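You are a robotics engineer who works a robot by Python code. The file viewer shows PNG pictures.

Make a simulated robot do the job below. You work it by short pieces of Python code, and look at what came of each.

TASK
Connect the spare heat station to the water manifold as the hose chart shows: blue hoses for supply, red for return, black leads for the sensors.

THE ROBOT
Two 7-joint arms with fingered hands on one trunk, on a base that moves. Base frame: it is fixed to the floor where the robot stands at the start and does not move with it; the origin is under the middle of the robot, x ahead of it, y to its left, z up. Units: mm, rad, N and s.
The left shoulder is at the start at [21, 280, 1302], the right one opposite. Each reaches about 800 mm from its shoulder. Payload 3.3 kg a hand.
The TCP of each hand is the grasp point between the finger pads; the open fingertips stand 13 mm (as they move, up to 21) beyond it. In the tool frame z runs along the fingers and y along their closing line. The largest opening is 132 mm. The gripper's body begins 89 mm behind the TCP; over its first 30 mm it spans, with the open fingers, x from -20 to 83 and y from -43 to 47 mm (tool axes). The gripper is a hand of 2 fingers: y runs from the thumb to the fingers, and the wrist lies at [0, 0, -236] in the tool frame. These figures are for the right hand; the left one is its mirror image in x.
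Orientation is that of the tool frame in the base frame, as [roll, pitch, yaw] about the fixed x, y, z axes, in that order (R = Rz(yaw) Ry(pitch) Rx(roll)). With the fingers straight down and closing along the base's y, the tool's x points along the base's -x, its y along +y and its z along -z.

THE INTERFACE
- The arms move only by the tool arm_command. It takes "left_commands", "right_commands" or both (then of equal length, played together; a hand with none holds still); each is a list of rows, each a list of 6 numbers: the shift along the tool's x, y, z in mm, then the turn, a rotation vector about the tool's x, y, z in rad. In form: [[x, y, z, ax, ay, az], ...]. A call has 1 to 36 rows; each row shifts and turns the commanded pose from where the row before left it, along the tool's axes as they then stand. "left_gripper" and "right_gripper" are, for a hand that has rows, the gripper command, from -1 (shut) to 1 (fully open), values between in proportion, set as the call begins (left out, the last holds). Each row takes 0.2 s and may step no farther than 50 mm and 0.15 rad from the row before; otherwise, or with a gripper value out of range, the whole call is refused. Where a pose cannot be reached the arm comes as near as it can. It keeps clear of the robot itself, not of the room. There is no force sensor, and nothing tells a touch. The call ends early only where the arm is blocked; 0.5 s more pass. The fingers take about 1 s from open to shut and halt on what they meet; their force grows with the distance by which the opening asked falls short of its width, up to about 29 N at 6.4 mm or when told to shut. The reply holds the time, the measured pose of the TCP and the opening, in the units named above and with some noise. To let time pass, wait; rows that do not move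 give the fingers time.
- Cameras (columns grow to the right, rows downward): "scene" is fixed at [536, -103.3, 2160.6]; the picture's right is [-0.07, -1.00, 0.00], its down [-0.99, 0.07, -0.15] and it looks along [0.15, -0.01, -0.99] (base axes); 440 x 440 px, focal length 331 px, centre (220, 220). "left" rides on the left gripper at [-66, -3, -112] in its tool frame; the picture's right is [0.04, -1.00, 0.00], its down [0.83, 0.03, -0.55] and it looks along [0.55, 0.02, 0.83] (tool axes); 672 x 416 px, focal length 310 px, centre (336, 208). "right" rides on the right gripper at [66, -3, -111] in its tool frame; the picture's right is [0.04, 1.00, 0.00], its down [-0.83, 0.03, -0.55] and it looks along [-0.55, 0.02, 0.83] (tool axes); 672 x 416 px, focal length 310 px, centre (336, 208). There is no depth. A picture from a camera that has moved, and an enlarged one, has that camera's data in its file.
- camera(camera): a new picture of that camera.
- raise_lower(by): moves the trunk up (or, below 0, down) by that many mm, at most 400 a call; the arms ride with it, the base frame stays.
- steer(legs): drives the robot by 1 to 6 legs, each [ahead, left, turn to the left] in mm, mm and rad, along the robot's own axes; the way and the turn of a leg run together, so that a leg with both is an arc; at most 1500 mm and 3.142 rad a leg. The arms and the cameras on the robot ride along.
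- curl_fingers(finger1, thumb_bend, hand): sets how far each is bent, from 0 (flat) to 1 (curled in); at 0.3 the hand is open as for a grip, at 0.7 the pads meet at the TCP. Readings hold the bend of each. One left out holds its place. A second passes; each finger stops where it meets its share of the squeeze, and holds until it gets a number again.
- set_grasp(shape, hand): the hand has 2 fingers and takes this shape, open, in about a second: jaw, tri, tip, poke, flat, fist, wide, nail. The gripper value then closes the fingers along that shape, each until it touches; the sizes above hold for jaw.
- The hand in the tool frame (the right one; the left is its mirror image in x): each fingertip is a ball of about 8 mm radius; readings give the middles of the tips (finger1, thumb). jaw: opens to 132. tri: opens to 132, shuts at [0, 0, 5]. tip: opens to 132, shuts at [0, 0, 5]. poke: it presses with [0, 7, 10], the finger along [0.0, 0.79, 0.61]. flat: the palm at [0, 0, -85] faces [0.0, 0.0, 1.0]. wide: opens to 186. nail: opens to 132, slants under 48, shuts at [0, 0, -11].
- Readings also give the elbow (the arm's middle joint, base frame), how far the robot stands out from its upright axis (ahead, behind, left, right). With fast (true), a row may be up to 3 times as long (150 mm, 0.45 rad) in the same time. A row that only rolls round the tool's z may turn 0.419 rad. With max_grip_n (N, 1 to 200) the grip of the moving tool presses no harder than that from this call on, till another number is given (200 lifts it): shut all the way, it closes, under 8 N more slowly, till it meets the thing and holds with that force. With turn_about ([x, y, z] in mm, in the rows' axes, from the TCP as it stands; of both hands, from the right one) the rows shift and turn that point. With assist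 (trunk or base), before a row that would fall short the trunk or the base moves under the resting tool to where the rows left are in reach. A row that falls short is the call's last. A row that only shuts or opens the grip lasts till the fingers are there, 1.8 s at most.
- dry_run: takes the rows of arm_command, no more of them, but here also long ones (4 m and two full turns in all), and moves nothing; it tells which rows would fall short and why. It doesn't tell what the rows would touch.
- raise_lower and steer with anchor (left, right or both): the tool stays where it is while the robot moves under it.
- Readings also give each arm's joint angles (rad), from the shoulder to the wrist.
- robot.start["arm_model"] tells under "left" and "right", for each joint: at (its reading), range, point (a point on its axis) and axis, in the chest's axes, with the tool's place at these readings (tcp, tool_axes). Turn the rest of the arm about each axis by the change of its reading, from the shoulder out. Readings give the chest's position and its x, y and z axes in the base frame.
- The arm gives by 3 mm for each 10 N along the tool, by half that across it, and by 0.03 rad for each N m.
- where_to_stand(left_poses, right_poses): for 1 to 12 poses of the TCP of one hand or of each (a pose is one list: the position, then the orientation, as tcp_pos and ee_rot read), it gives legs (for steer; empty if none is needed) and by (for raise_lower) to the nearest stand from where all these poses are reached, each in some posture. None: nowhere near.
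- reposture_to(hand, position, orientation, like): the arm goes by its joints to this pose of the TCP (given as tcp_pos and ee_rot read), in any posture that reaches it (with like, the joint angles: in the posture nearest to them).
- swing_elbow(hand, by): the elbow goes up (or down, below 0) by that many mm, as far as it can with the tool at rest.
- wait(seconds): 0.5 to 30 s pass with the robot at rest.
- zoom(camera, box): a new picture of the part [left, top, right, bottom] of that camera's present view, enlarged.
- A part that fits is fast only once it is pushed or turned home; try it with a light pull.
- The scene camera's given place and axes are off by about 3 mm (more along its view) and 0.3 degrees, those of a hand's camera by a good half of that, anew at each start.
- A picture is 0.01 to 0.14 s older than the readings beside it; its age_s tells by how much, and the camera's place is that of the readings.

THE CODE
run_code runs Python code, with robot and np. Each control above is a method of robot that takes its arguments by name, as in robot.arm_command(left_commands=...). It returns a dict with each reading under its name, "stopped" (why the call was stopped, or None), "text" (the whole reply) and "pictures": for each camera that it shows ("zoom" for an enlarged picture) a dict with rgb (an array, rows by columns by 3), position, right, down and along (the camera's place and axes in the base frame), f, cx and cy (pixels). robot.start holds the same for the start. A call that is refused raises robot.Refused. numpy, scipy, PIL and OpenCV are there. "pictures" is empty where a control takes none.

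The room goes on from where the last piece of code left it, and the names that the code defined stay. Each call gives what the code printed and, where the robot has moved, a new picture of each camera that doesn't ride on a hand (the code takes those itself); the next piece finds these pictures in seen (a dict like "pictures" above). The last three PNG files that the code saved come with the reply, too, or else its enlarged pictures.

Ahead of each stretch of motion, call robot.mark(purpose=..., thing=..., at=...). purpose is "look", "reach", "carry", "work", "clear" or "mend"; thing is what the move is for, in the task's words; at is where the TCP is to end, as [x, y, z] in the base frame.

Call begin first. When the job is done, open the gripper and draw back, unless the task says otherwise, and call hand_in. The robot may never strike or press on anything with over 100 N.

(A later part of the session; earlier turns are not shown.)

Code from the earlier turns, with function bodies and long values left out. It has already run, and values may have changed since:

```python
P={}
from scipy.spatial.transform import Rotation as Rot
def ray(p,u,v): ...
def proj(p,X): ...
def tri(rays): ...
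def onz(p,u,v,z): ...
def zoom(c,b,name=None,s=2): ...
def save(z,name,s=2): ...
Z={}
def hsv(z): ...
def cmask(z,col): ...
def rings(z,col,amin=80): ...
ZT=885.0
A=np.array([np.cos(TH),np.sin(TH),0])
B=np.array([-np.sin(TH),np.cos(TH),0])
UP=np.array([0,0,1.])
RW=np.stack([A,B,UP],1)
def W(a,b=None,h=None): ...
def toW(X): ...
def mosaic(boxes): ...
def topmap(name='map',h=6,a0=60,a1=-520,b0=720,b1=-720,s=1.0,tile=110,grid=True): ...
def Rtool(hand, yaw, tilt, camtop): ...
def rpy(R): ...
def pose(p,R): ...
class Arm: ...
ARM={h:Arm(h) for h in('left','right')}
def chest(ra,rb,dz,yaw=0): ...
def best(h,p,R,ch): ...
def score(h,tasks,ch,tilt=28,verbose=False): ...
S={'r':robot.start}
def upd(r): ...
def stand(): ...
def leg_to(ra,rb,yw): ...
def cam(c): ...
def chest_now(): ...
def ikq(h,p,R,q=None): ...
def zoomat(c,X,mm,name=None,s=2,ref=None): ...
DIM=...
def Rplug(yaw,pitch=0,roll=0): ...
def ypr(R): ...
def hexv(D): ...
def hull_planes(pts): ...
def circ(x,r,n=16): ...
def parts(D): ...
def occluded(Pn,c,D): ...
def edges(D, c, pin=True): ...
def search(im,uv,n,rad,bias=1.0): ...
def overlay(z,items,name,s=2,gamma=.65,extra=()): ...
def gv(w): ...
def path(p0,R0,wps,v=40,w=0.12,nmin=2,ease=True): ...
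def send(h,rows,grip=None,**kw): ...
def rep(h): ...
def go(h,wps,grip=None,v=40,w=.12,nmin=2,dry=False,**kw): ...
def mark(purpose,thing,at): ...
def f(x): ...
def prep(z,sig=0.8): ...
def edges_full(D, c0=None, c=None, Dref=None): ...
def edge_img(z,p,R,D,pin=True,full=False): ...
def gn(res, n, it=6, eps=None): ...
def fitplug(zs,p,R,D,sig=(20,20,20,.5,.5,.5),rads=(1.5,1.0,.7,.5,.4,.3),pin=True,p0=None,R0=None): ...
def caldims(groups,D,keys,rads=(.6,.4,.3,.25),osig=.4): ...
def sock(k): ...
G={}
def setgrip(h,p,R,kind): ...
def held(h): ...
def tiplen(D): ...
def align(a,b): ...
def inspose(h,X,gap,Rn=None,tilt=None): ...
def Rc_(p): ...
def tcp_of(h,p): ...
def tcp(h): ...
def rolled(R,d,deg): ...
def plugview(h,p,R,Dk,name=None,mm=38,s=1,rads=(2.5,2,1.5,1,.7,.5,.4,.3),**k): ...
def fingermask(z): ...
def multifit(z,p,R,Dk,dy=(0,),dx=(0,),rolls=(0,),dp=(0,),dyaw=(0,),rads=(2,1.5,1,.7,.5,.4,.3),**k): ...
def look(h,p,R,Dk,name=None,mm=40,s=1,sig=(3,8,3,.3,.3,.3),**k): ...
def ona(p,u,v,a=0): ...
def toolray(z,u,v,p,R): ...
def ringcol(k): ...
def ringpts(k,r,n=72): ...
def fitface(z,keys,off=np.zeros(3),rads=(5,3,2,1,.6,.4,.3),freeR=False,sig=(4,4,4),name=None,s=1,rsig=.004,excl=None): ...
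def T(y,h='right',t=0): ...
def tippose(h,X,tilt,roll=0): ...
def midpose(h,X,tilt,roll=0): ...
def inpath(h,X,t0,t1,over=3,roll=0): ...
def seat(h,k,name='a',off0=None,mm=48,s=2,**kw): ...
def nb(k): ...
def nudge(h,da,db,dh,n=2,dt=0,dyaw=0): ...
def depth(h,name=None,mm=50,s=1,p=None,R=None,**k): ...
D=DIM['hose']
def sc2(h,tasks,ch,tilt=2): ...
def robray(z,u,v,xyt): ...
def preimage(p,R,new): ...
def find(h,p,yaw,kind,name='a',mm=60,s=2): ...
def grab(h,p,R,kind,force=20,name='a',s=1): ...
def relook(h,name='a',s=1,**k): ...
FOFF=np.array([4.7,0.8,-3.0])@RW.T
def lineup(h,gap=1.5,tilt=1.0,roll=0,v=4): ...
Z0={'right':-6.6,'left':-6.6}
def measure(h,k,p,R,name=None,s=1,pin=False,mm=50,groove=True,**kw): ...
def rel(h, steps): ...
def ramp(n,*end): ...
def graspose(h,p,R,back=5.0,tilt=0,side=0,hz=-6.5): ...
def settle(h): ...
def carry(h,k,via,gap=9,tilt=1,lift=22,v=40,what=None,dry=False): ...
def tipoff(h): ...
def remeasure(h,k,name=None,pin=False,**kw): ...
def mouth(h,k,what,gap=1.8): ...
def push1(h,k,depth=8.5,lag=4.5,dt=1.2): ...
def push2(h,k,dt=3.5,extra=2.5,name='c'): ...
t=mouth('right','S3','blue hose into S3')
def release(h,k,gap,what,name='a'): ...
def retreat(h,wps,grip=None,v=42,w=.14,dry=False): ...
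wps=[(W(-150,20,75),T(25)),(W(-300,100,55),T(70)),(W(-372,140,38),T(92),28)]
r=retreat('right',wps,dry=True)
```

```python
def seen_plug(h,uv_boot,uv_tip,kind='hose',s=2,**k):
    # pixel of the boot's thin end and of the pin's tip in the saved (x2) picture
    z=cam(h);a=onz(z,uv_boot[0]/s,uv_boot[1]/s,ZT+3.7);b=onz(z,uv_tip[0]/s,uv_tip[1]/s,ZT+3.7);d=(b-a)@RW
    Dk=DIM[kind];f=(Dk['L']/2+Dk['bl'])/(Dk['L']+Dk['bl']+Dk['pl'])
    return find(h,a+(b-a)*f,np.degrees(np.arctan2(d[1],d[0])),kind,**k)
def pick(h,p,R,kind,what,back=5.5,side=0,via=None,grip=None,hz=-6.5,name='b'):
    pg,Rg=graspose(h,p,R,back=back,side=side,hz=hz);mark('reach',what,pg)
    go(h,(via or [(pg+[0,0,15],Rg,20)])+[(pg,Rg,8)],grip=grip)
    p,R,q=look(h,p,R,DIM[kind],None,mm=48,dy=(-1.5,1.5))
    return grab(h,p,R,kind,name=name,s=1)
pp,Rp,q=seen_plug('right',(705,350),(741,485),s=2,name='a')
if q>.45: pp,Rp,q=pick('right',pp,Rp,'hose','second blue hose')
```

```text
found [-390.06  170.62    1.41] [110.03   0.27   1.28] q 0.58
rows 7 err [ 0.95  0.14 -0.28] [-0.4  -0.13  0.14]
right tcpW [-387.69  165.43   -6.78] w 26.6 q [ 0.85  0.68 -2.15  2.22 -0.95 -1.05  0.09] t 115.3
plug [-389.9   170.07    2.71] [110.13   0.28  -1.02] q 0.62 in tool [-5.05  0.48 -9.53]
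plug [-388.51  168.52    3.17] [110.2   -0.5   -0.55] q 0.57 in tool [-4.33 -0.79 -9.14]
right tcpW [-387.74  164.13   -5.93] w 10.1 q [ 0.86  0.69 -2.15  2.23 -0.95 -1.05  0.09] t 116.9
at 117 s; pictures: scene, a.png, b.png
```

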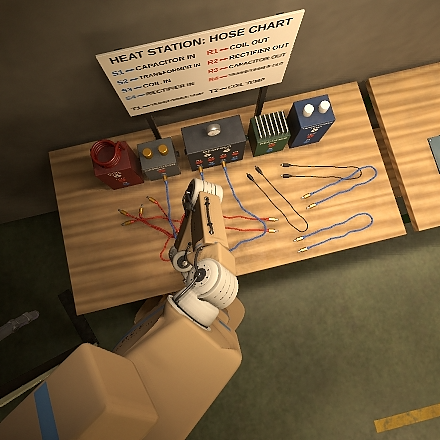

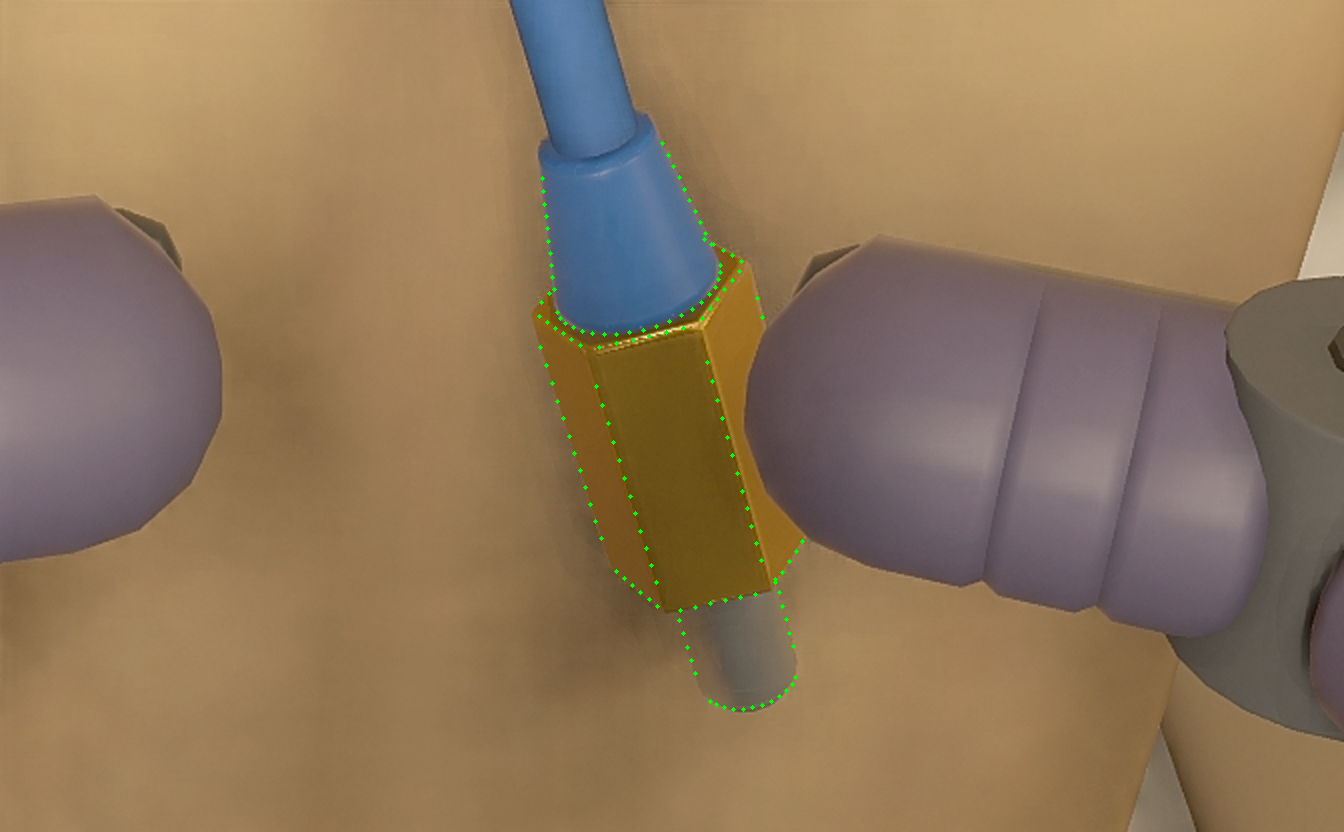

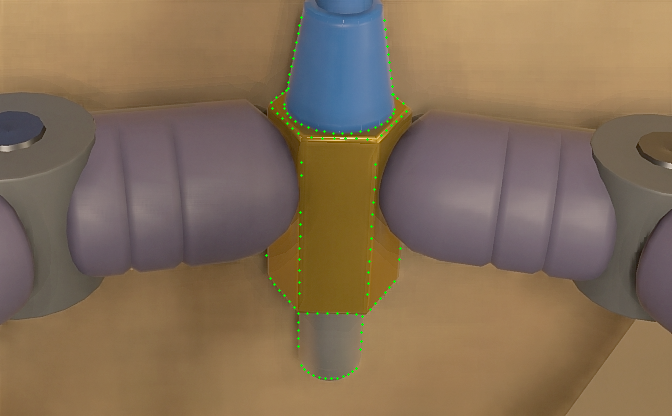

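```python
via=[(W(-365,225,60),T(90),32),(W(-285,300,145),T(50)),(W(-175,345,155),T(15)),(W(-100,358,85),T(3))]
carry('right','coilIN',via,what='blue hose to COIL IN',dry=True)
_=carry('right','coilIN',via,what='blue hose to COIL IN')
save(cam('right'),'b',1)
```

```text
22 every row is in reach
right fingertips at the last pose, as now bent (base frame): [[844.0, 241.0, 927.0], [848.0, 218.0, 928.0]]
rows 22 err [-0.02  0.95  0.84] [0.34 0.06 0.33]
right tcpW [-34.23 360.85  30.71] w 7.3 q [ 1.35  0.29 -2.15  0.73 -0.94  0.28  1.26] t 122.3
plug [-29.09 359.66  36.9 ] [1.12 1.47 1.14] q 0.61 in tool [-5.23 -1.18 -6.11]
fingers [[0.2, 10.2, -11.9], [-0.5, -12.7, -12.3]]
face coilIN off [ 5.07  1.32 -3.99] rot [ 0.06  0.09 -0.04] Ro 12.6 n 113 inl 1.0
plug [-29.04 359.63  36.88] [0.96 1.76 0.98] q 0.58 in tool [-5.28 -1.21 -6.08]
>> tip-hole [-8.77  0.22  2.15] ypr [0.96 1.76 0.98] hexfront [-22.42  -0.01   1.73] gap(on axis) 21.01 x in tool -4.94
at 122 s; pictures: scene, a.png, b.png
```

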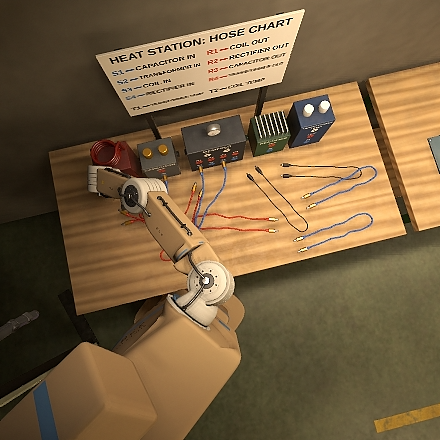

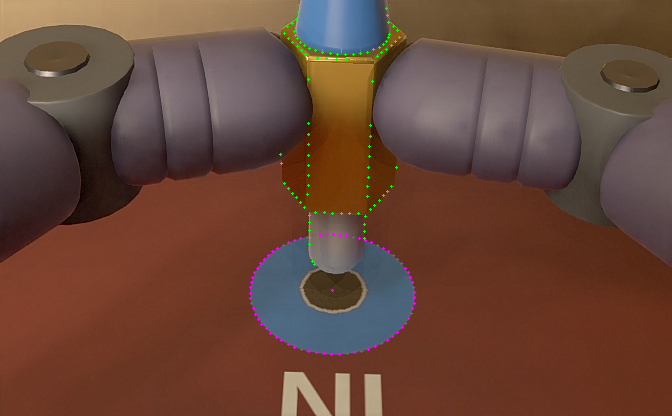

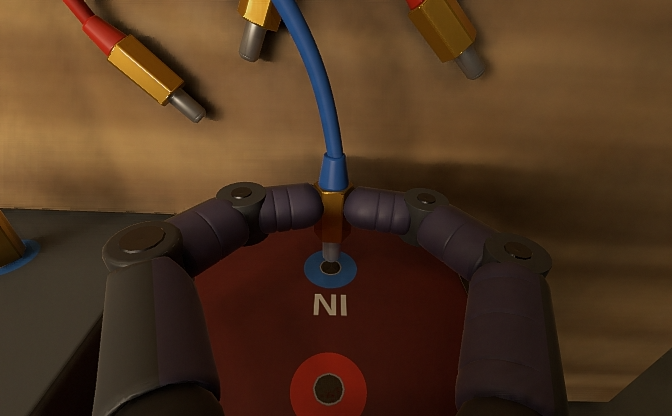

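```python
c,Rc=chest_now();_,_,ps=ARM['right'].fk(np.array(S['r']['right_joint angles']));wr=c+Rc@ps[5];print(toW(wr))
z=zoomat('scene',wr,220);overlay(z,[],'a',gamma=1,extra=[wr,W(5,300,200),W(5,420,200)]);Z['wr']=z
z2=zoom('right',[236,290,440,416]);overlay(P['r_L'],[],'b',gamma=.7)
save(Z['s1'],'c')
```

```text
[-41.74 358.23 269.42]
at 122 s; pictures: a.png, b.png, c.png
```

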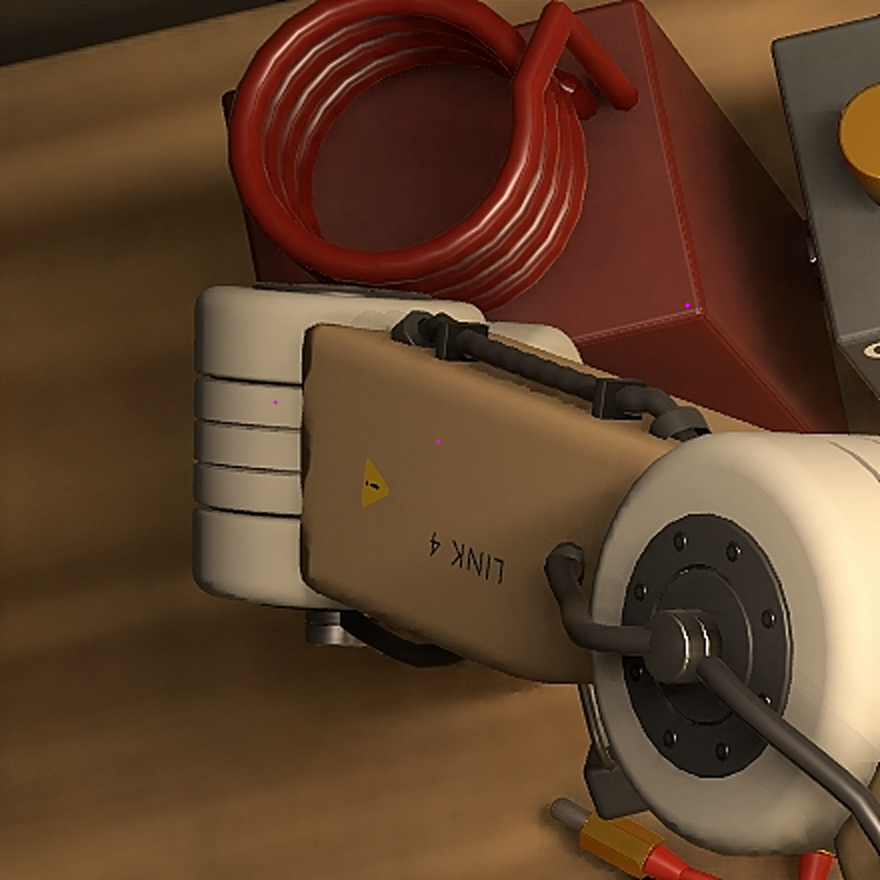

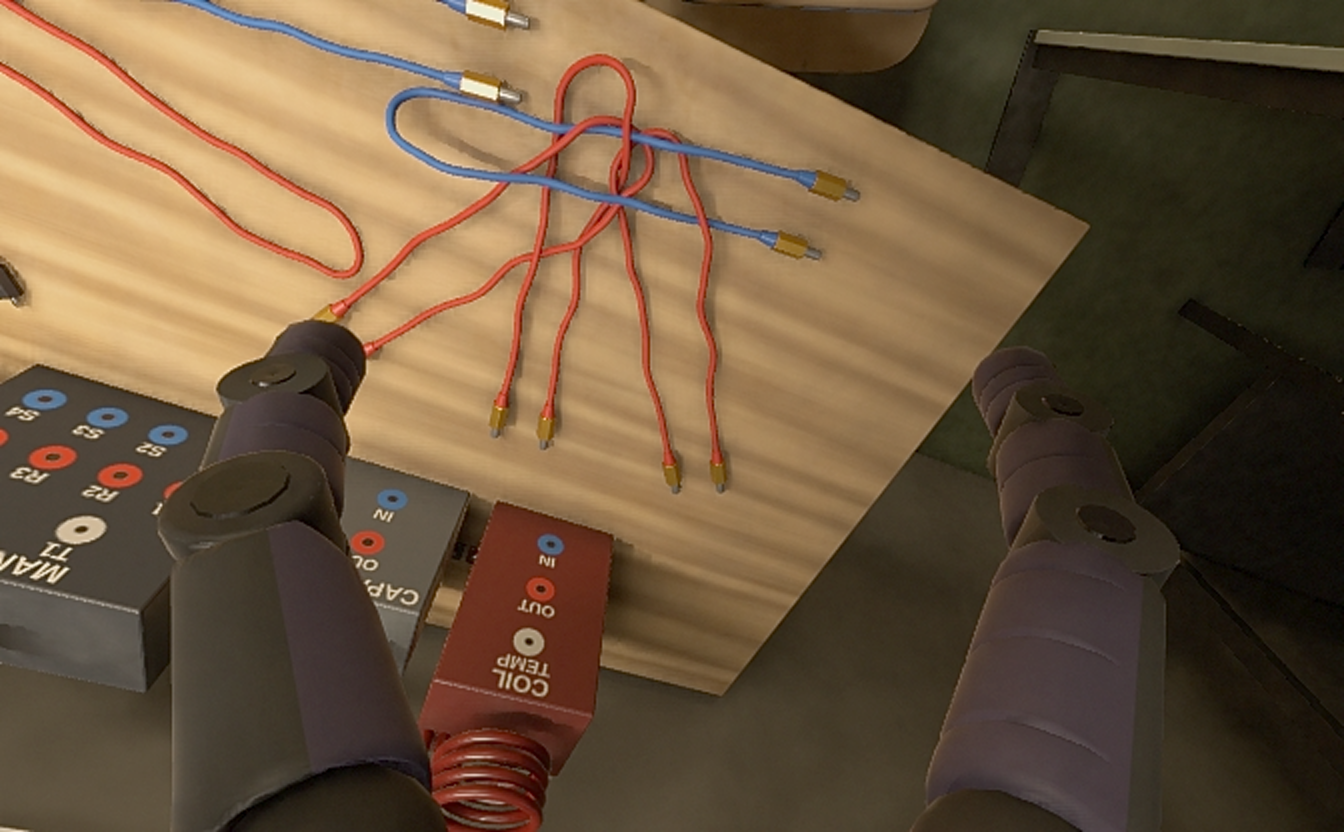

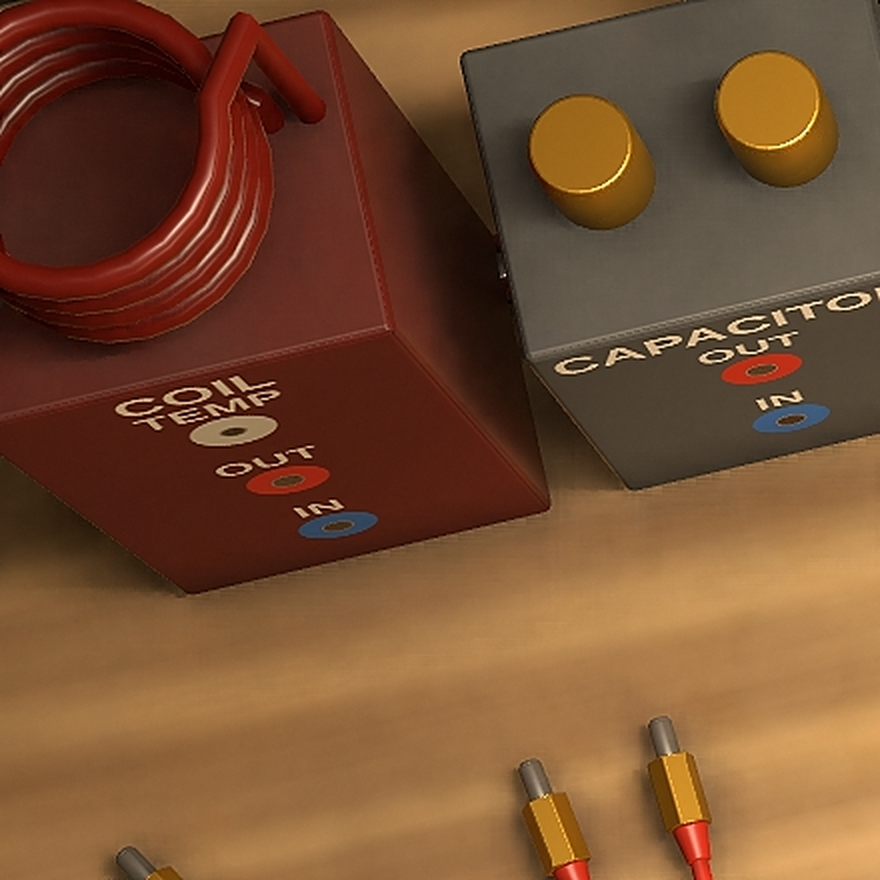

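```python
def plugin(h,k,what,dt2=3.5):
    t=mouth(h,k,what)
    if not(np.hypot(t[1],t[2])<1.3 and t[0]<0.5 and S['q']>.35): print('CHECK mouth');return False
    push1(h,k)
    if not(S['gap']<8 and S['q']>.35): print('CHECK push1');return False
    push2(h,k,dt=dt2)
    return S['gap']<0.8
ok=plugin('right','coilIN','blue hose into COIL IN',dt2=4.0);print(ok)
```

```text
face coilIN off [ 5.14  0.84 -2.37] rot [-0.01  0.09 -0.06] Ro 12.6 n 116 inl 1.0
plug [-22.26 359.17  37.21] [-0.06  0.34  1.24] q 0.54 in tool [-5.15 -1.26 -6.28]
>> tip-hole [-1.92 -0.2   0.07] ypr [-0.06  0.34  1.24] hexfront [-15.57  -0.19  -0.01] gap(on axis) 15.58 x in tool -4.93
STOPPED stopped in row 6 (right hand): the arm was blocked; the commanded pose is now the measured one
t: 125.3
left_tcp_pos: [413.2, 342.1, 1450.5]
left_ee_rot: [3.14, 0.0, -2.313]
left_grip_width: 131.8
left_shape: jaw
left_bend: [0.3, 0.3]
left_fingertips: [[0.5, 73.5, 5.3], [0.0, -75.2, 6.0]]
left_joint angles: [2.965, -0.058, -2.154, 1.501, -1.0, 1.429, -1.581]
left_elbow: [166.2, 314.7, 1683.5]
right_tcp_pos: [845.1, 230.2, 912.7]
right_ee_rot: [3.141, -0.001, -2.977]
right_grip_width: 6.1
right_shape: nail
right_bend: [0.74, 0.58]
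right_fingertips: [[0.4, 11.4, -10.8], [0.1, -11.9, -11.2]]
right_joint angles: [1.316, 0.26, -2.142, 0.63, -0.963, 0.328, 1.211]
right_elbow: [725.3, 82.7, 1316.5]
right joints allow a turn about the tool's z of: [2.094, -4.538]
trunk travel left (down, up): [-684.0, 77.0]
robot x, y, heading: [281.4, 93.5, 0.828]
stands out: [530.0, 297.0, 339.0, 405.0]
chest position: [288.1, 93.1, 1402.7]
chest axes: [[0.6754, 0.7375, -0.0036], [-0.7375, 0.6754, 0.001], [0.0032, 0.002, 1.0]]
stopped in row 6 (right hand): the arm was blocked; the commanded pose is now the measured one
face coilIN off [ 4.69  1.63 -2.59] rot [ 0.04 -0.01 -0.04] Ro 12.6 n 109 inl 0.99
plug [-29.77 359.43  34.52] [0.04 0.38 0.8 ] q 0.63 in tool [-5.32 -0.76 -5.64]
>> tip-hole [-9.32 -0.69 -1.87] ypr [0.04 0.38 0.8 ] hexfront [-22.98  -0.7   -1.96] gap(on axis) 24.51 x in tool -4.75
lag 22.3
CHECK push1
False
at 125 s; pictures: scene, a.png, b.png
```

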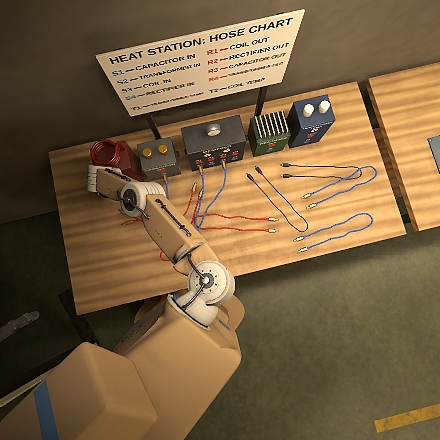

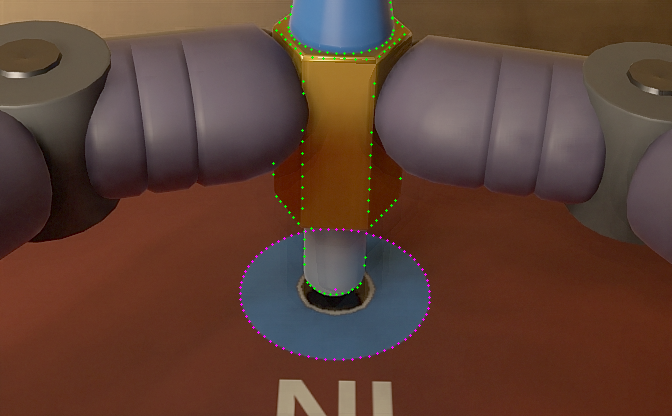

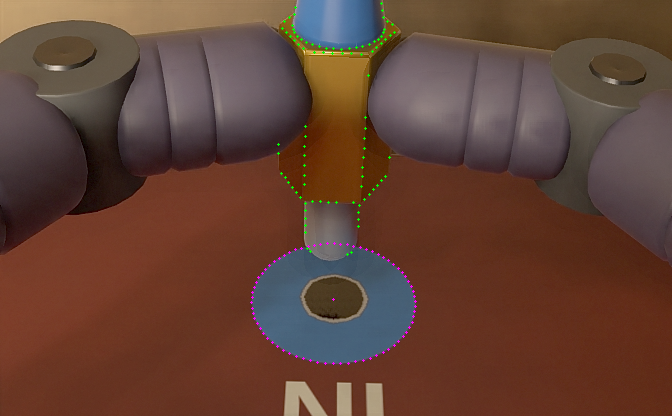

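```python
z=zoomat('scene',wr,220,'c')
def tiltnow(h):
    pt,Rt=tcp(h);return float(np.degrees(np.arctan2(Rt[:,2]@A,-Rt[2,2])))
def mouth(h,k,what,gap=1.8,tilt=3.0,purpose='work'):
    setgrip(h,*S['plug'],G[h]['kind']);p,R=S['plug'];y=ypr(R);Dk=DIM[G[h]['kind']]
    mark(purpose,what,S['X']-A*16)
    pt,Rt=tcp(h);dt=tilt-tiltnow(h);dy=float(np.clip(-y[0],-6,6))
    R2=Rot.from_rotvec(-B*np.radians(dt)+UP*np.radians(dy)).as_matrix();c=pt+Rt@[0,0,Z0[h]]
    t=c+R2@(p+R[:,0]*tiplen(Dk)-c);e=(S['X']-A*gap-t)@RW
    n=int(np.clip(np.linalg.norm(e)/3,2,5))
    send(h,rel(h,[(e[0]*f,e[1]*g,e[2]*g,dt*g,dy*g) for f,g in[((i+1)/n,min(1,(i+1)/(n-.5))) for i in range(n)]]))
    remeasure(h,k,'a',pin=True);print('tilt',round(tiltnow(h),1));return tipoff(h)
def push1(h,k,depth=8.5,lag=4.5,tilt=5.5):
    t=tipoff(h);y=ypr(S['plug'][1]);da=depth-t[0]+lag;dt=tilt-tiltnow(h);Lp=tiplen(DIM[G[h]['kind']])-G[h]['p'][0]*(1 if h=='right' else -1)
    b0,h0=-t[1],-t[2];db=np.radians(y[0])*Lp;dh=np.radians(y[1])*Lp*.9;e=-t[0]
    st=[(e*.8,b0,h0,0,0),(e+3.2,b0,h0,0,0),(e+5.2,b0+db*.6,h0+dh*.6,dt*.25,-y[0]*.6)]
    for f in(.35,.7,1): st.append((e+5.2+(da-e-5.2)*f,b0+db,h0+dh+.5*f,dt*(.25+.75*f),-y[0]))
    r=send(h,rel(h,st),grip=0,max_grip_n=200)
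    remeasure(h,k,'b',dx=(0,-2));S['lag']=0 if r['stopped'] else da-(tipoff(h)[0]-t[0]);print('lag',round(S['lag'],1),'tilt',round(tiltnow(h),1))
def push2(h,k,tilt=8,extra=2.5,name='c'):
    t=tipoff(h);y=ypr(S['plug'][1]);da=S['gap']+extra;dt=tilt-tiltnow(h)
    db=float(np.clip(y[0]*.5,-1.2,1.2));dh=float(np.clip(y[1]*.5,-1.2,1.5))+.5
    r=send(h,rel(h,[(da*f,db*g,dh*g,dt*f,0) for f,g in[(.3,.7),(.65,1),(1,1)]]))
    remeasure(h,k,name,dx=(0,-2,-4));S['lag']=0 if r['stopped'] else S['lag']+da-(tipoff(h)[0]-t[0]);print('lag',round(S['lag'],1),'tilt',round(tiltnow(h),1));rep(h)
def plugin(h,k,what,tilts=(3,5,7),purpose='work'):
    t=mouth(h,k,what,tilt=tilts[0],purpose=purpose)
    if not(np.hypot(t[1],t[2])<1.4 and t[0]<0.5 and S['q']>.35): print('CHECK mouth');return False
    push1(h,k,tilt=tilts[1])
    if not(S['gap']<8 and S['q']>.35): print('CHECK push1');return False
    push2(h,k,tilt=tilts[2])
    return S['gap']<0.8
t=mouth('right','coilIN','blue hose into COIL IN',tilt=5.5,purpose='mend')
```

```text
face coilIN off [ 4.63  1.19 -2.41] rot [ 0.05  0.09 -0.05] Ro 12.6 n 112 inl 1.0
plug [-22.18 360.12  35.38] [0.05 5.91 0.06] q 0.57 in tool [-5.31 -0.78 -5.68]
>> tip-hole [-1.87  0.44  1.2 ] ypr [0.05 5.91 0.06] hexfront [-15.45   0.42  -0.21] gap(on axis) 15.64 x in tool -4.76
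tilt 5.4
at 126 s; pictures: scene, c.png, a.png
```

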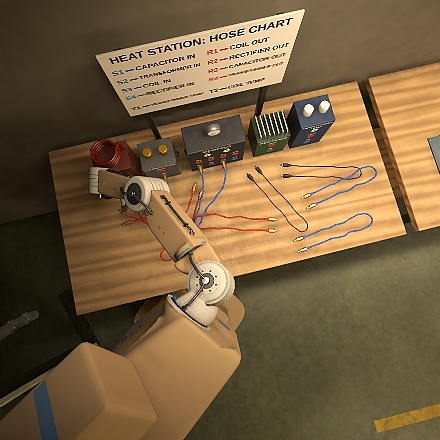

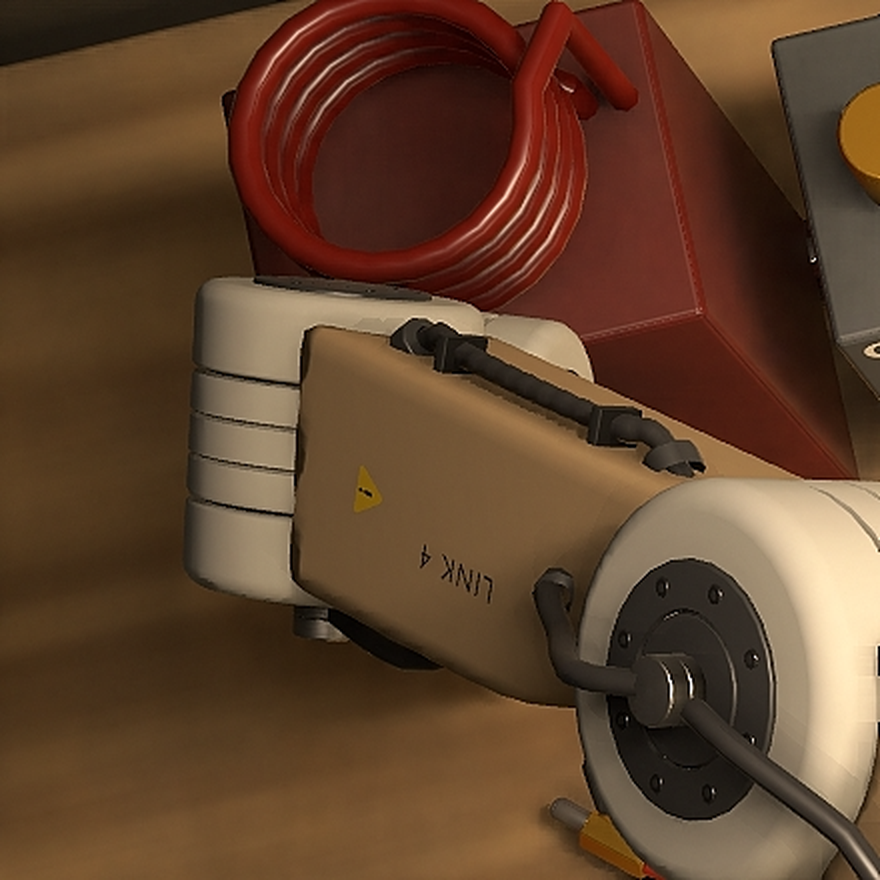

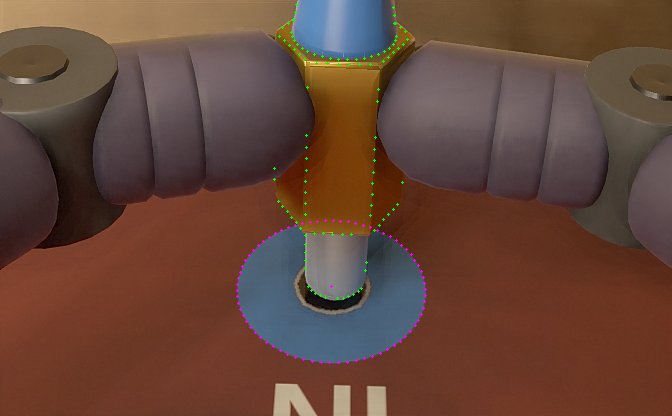

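```python
mark('work','blue hose into COIL IN',S['X']-A*16)
push1('right','coilIN',tilt=7.5)
if S['gap']<8 and S['q']>.35: push2('right','coilIN',tilt=9.5)
```

```text
face coilIN off [ 6.2   1.95 -4.02] rot [ 0.03  0.01 -0.06] Ro 12.6 n 106 inl 1.0
plug [-13.01 360.64  34.95] [-0.15  3.53  2.02] q 0.66 in tool [-3.81 -0.58 -6.73]
>> tip-hole [6.68 0.12 0.28] ypr [-0.15  3.53  2.02] hexfront [-6.95  0.15 -0.56] gap(on axis) 7.51 x in tool -4.01
lag 6.3 tilt 6.9
face coilIN off [ 5.52 -0.13 -4.99] rot [ 0.01  0.05 -0.03] Ro 12.6 n 93 inl 1.0
plug [ -7.42 358.59  34.91] [-0.42  1.81  2.57] q 0.69 in tool [-2.84 -0.85 -6.49]
>> tip-hole [12.92  0.03  0.51] ypr [-0.42  1.81  2.57] hexfront [-0.72  0.13  0.08] gap(on axis) 0.64 x in tool -2.98
lag 10.1 tilt 9.2
right tcpW [ -9.18 359.45  28.04] w 5.3 q [ 1.32  0.32 -2.1   0.77 -0.92  0.08  1.26] t 128.7
at 129 s; pictures: scene, b.png, c.png
```

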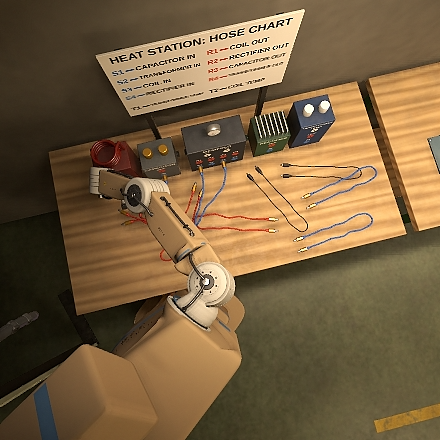

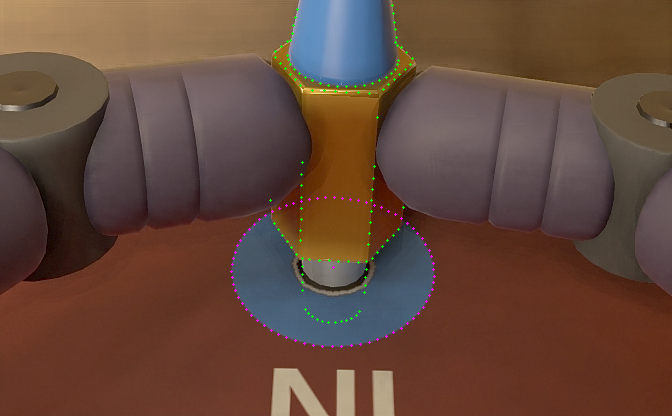

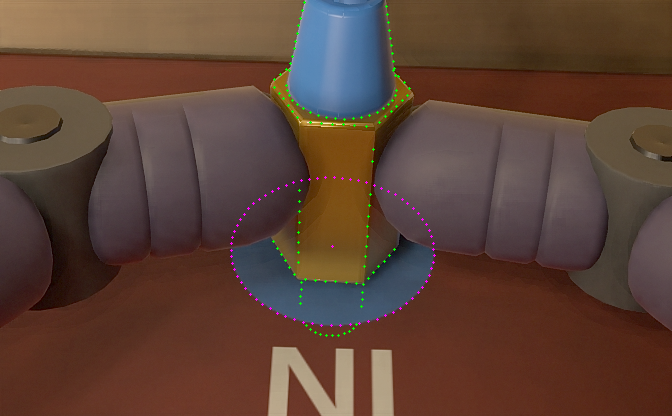

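```python
send('right',rel('right',ramp(2,0,0,1.3,-1,0)))
_=remeasure('right','coilIN','a',dx=(0,-1))
```

```text
face coilIN off [ 4.99  0.91 -3.65] rot [ 0.12 -0.03 -0.03] Ro 12.6 n 90 inl 1.0
plug [ -7.9  359.59  36.52] [-0.28  1.13  2.77] q 0.68 in tool [-2.79 -0.89 -6.48]
>> tip-hole [12.97  0.06  0.5 ] ypr [-0.28  1.13  2.77] hexfront [-0.68  0.12  0.23] gap(on axis) 0.45 x in tool -2.93
at 129 s; pictures: scene, a.png
```

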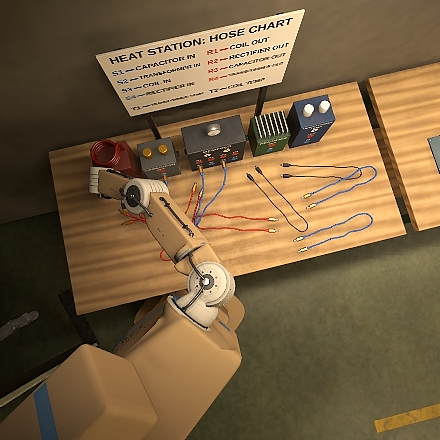

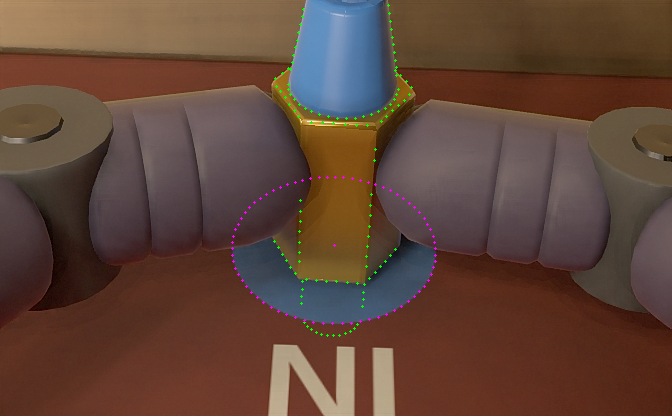

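```python
S['lag']=8
release('right','coilIN',24,'blue hose in COIL IN')
new=(-615,95,38)
mark('reach','third blue hose',W(-360,-243,-5))
ph,Rh=preimage(W(-358,-250,50),T(96),new)
wps=[(W(-130,290,95),T(20)),(W(-250,110,75),T(65)),(ph,Rh,30)]
r=retreat('right',wps,dry=True)
if 'every row' in r['text']:
    retreat('right',wps)
    upd(robot.steer(legs=[leg_to(*new)]));print(stand());rep('right')
    pp,Rp,q=find('right',W(-358,-236,3),96,'hose',name='b',s=1)
    _=topmap('c',a0=60,a1=-480,b0=520,b1=-660,s=1.2)
```

```text
face coilIN off [ 5.05  0.99 -3.48] rot [ 0.02 -0.02 -0.07] Ro 12.6 n 105 inl 1.0
plug [ -7.78 359.63  36.72] [0.01 0.98 3.53] q 0.71 in tool [-1.89 -0.63 -4.61]
>> tip-hole [12.87  0.15  0.64] ypr [0.01 0.98 3.53] hexfront [-0.78  0.14  0.41] gap(on axis) 0.37 x in tool -1.89
right tcpW [ -8.89 360.27  31.86] w 22.3 q [ 1.33  0.33 -2.08  0.8  -0.93  0.06  1.27] t 131.3
19 every row is in reach
right fingertips at the last pose, as now bent (base frame): [[571.0, -209.0, 944.0], [611.0, -198.0, 944.0]]
rows 19 err [-1.84  1.67 -1.89] [ 0.06  0.26 -0.32]
right tcpW [-362.12  -22.     48.11] w 22.4 q [ 0.55  1.66 -2.28  2.33  0.2  -0.67 -1.19] t 136.6
(np.float64(-615.0614106991155), np.float64(85.70636539262351), np.float64(38.013863231962986))
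right tcpW [-358.77 -249.62   49.28] w 22.4 q [ 0.55  1.66 -2.28  2.33  0.2  -0.67 -1.19] t 139.2
found [-357.26 -234.55    2.31] [96.47  0.28 -0.96] q 0.55
at 139 s; pictures: scene, a.png, b.png, c.png
```

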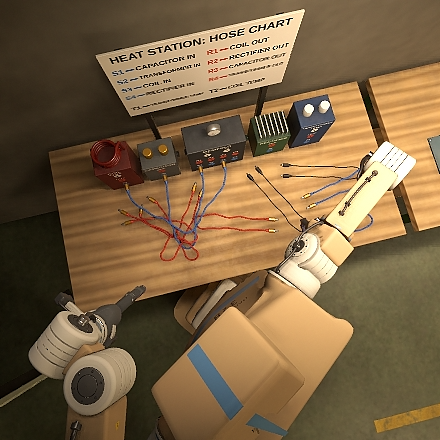

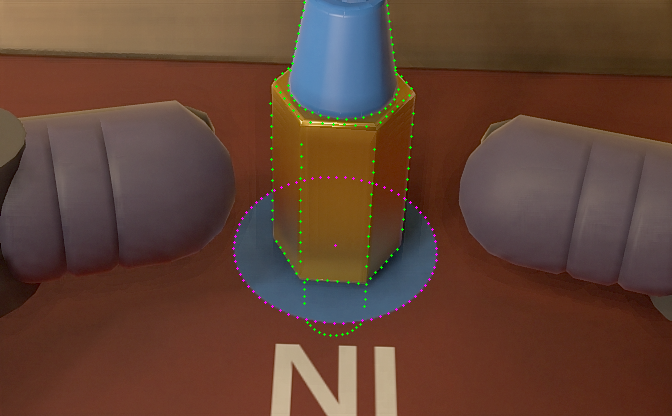

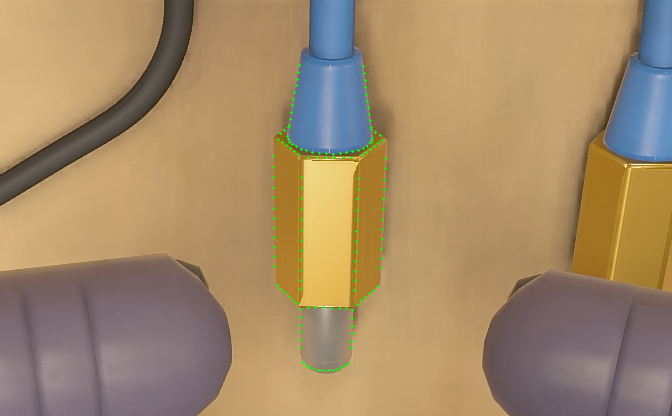

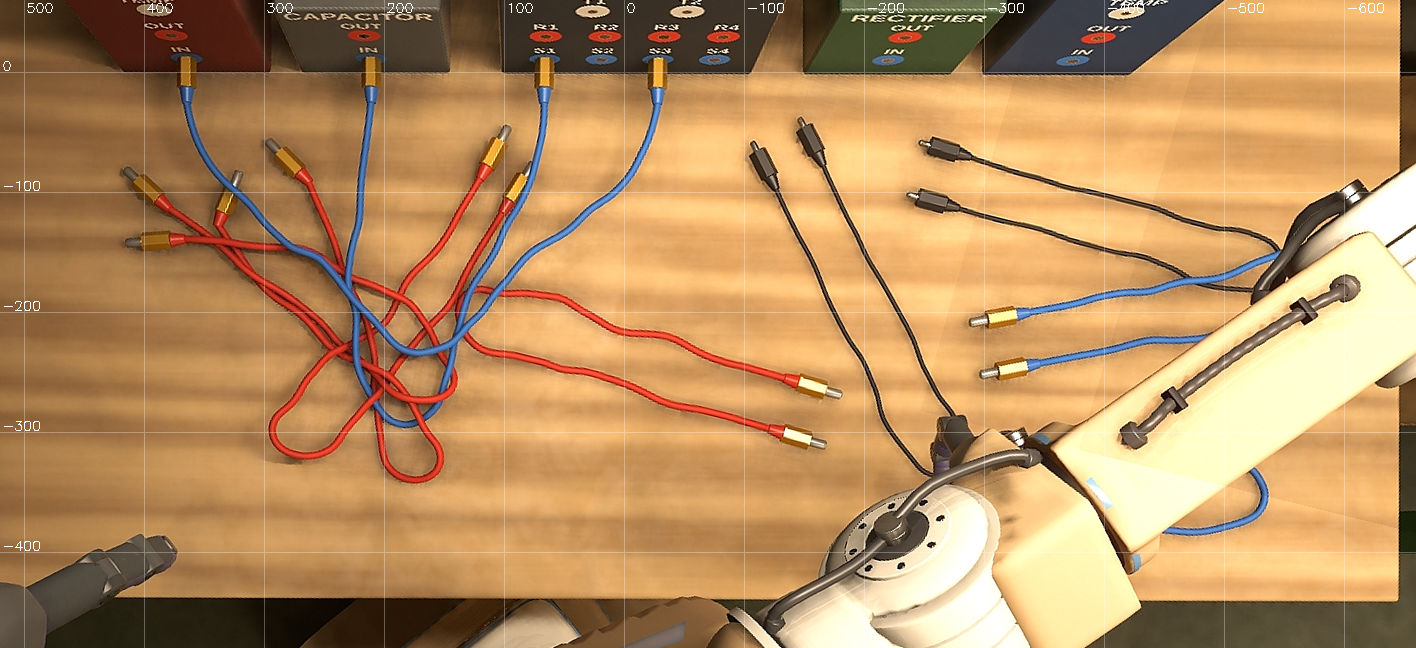

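```python
pp,Rp,q=pick('right',pp,Rp,'hose','third blue hose',side=-2.0,hz=-5.2,name='a')
save(cam('right'),'b',1)
```

```text
rows 6 err [-0.52 -0.92  5.53] [-0.13  0.46 -0.01]
right tcpW [-355.67 -240.77    0.33] w 23.9 q [ 0.39  1.45 -2.11  2.15  0.19 -0.68 -1.08] t 140.6
plug [-355.96 -236.97    4.69] [96.65 -0.36 -0.02] q 0.54 in tool [-3.8  -0.11 -4.37]
plug [-355.01 -236.13    5.22] [ 96.29  -0.3  -10.57] q 0.56 in tool [-3.18  2.05 -6.  ]
right tcpW [-352.61 -239.06   -0.78] w 8.4 q [ 0.38  1.45 -2.12  2.15  0.21 -0.69 -1.09] t 142.5
at 143 s; pictures: scene, a.png, b.png
```

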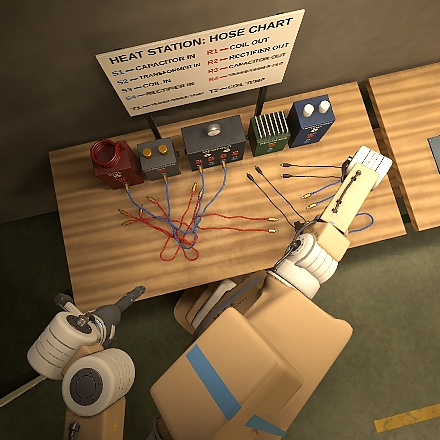

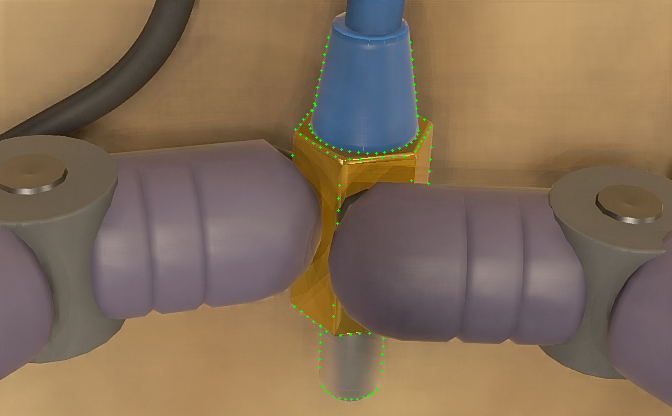

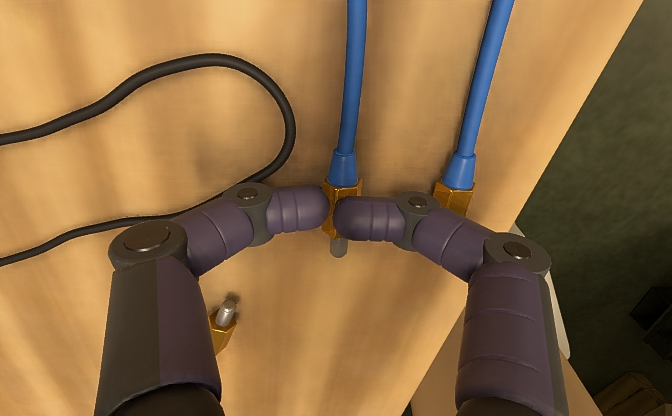

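```python
pt,Rt=tcp('right');mark('mend','third blue hose',pt+RW@[6,0,-5])
send('right',rel('right',[(0,0,4,0,0),(0,0,6,0,0)]),grip=26)
send('right',rel('right',[(3,0,-1,0,0),(6,0,-3.5,0,0),(7.5,0,-6,0,0)]));rep('right')
pp,Rp,q=look('right',pp+A*3,Rplug(95),D,'a',mm=70,dy=(-3,0,3),s=2)
```

```text
right tcpW [-346.21 -240.71   -2.82] w 26.4 q [ 0.4   1.46 -2.1   2.14  0.17 -0.67 -1.06] t 144.4
plug [-353.35 -235.92    4.28] [94.86 -0.14 -2.28] q 0.59 in tool [-5.55  6.55 -7.12]
at 144 s; pictures: scene, a.png
```

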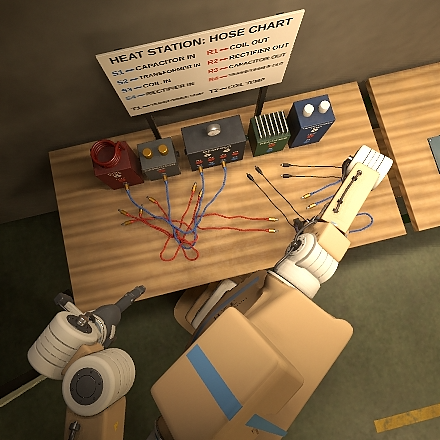

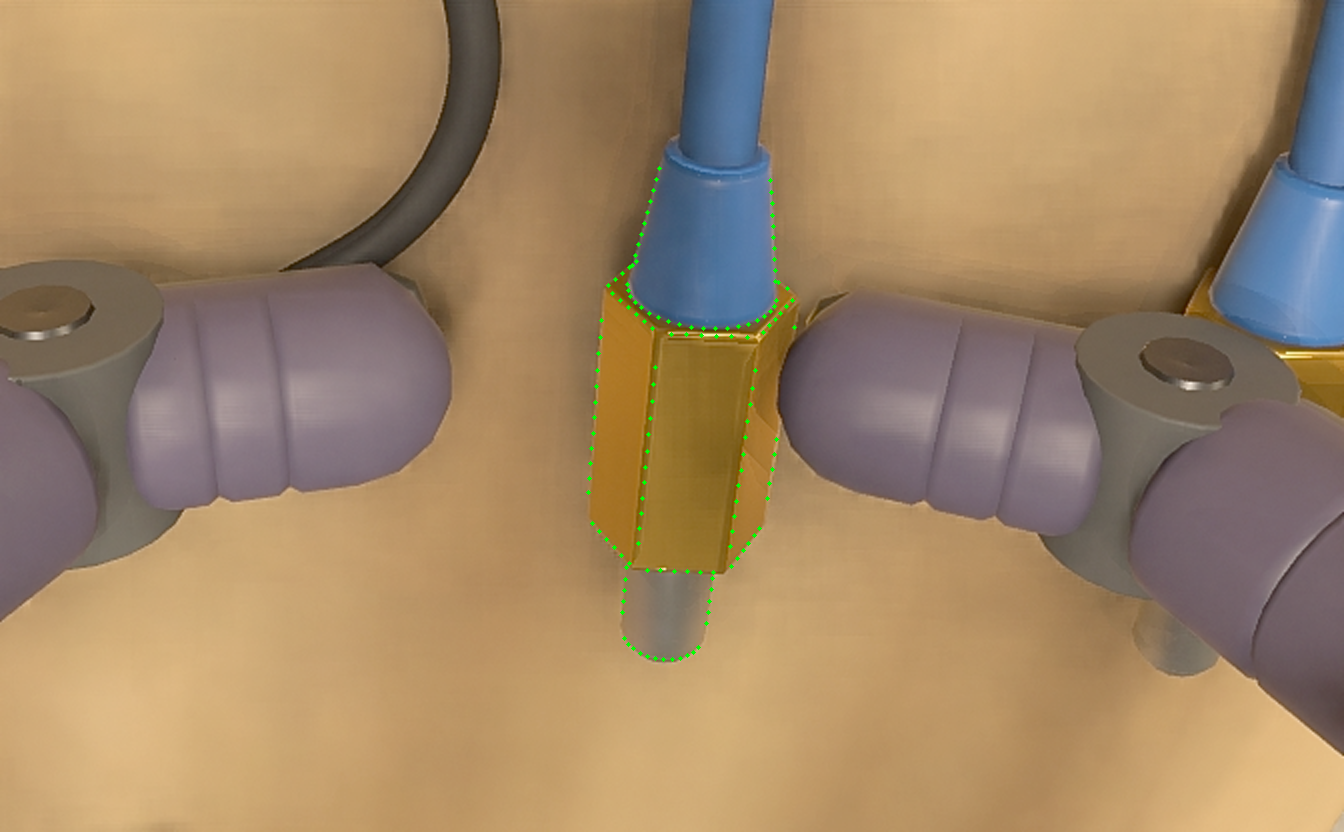

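```python
send('right',rel('right',[(-1,0,-1,0,0),(-2.5,0,-1,0,0)]),grip=0,max_grip_n=20)
pt,Rt=tcp('right');l=Rt.T@(pp-pt);l[1]=-.7
pp,Rp,q=look('right',pt+Rt@l,Rp,D,'a',s=2,mm=48,dy=(-2,0,2),dyaw=(-4,0,4),rolls=(0,-15,15));setgrip('right',pp,Rp,'hose');rep('right');print(S['r']['right_fingertips'])
```

```text
plug [-350.35 -235.27    3.31] [93.16 -0.47 -1.03] q 0.56 in tool [-4.92 -0.77 -9.31]
right tcpW [-350.55 -240.26   -5.99] w 11.7 q [ 0.39  1.45 -2.11  2.13  0.19 -0.67 -1.07] t 145.3
[[-0.9, 12.7, -9.9], [0.0, -15.3, -11.0]]
at 145 s; pictures: scene, a.png
```

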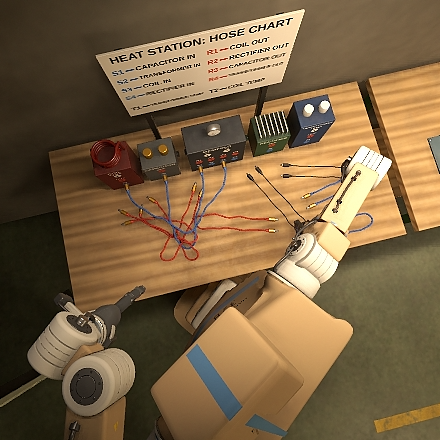

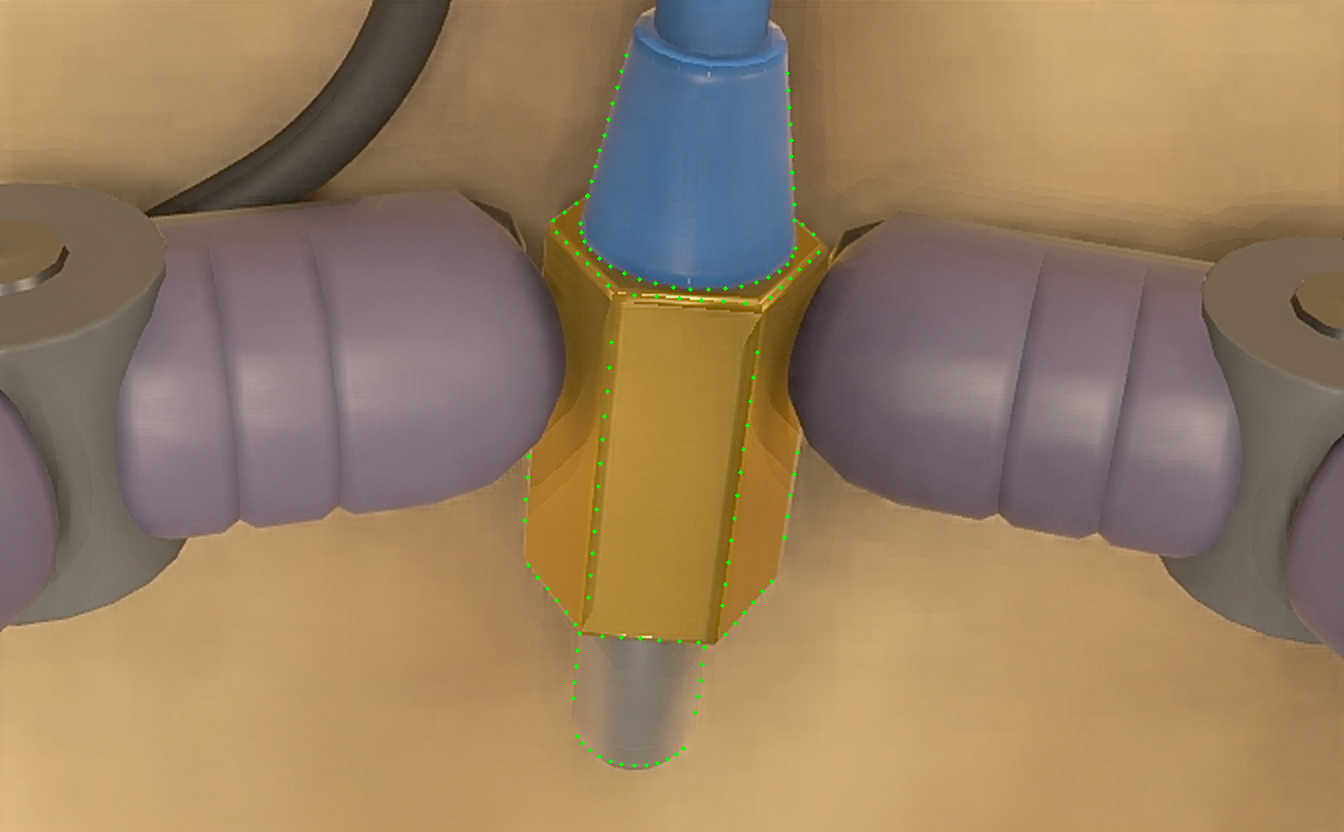

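```python
def carry(h,k,via,gap=9,tilt=3,lift=22,v=40,what=None,check=True):
    settle(h);pt,Rt=tcp(h);X=sock(k)+FOFF
    pe,Re=tippose(h,X-A*gap,tilt)
    wps=([(pt+[0,0,lift],Rt,12)] if lift else [])+via+[(pe-A*32+UP*10,T(0,h,tilt),32),(pe,Re,15)]
    r=go(h,wps,v=v,w=.14,dry=True)
    if 'every row' not in r['text']: return None
    mark('carry',what,X-A*16)
    r=go(h,wps,v=v,w=.14)
    p,R,q=relook(h,None,rolls=(0,-15,15),dyaw=(-4,4),dp=(0,),dx=(-1,1))
    return measure(h,k,p,R,name='a',pin=True)
_=carry('right','S4',[(W(-310,-190,55),T(65),30),(W(-190,-95,85),T(15))],what='blue hose to S4')
save(cam('right'),'b',1)
```

```text
20 every row is in reach
right fingertips at the last pose, as now bent (base frame): [[918.0, -179.0, 924.0], [923.0, -207.0, 925.0]]
rows 20 err [ 0.26 -1.01  1.32] [ 0.19 -0.17  0.32]
right tcpW [-34.39 -68.62  30.11] w 6.5 q [ 1.03  1.03 -1.51  1.33 -1.06 -0.21  0.91] t 150.4
plug [-29.99 -69.64  37.48] [ 0.49  2.76 -0.98] q 0.67 in tool [-4.67 -1.12 -7.12]
fingers [[-0.2, 10.4, -10.8], [0.2, -12.7, -11.6]]
face S4 off [ 4.08 -0.8  -3.4 ] rot [ 0.07 -0.13 -0.16] Ro 12.6 n 195 inl 0.98
plug [-30.   -69.68  37.49] [ 0.47  2.77 -0.79] q 0.64 in tool [-4.67 -1.16 -7.14]
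>> tip-hole [-8.05  0.34  1.66] ypr [ 0.47  2.77 -0.79] hexfront [-21.69   0.23   1.  ] gap(on axis) 20.81 x in tool -4.99
at 157 s; pictures: scene, a.png, b.png
```

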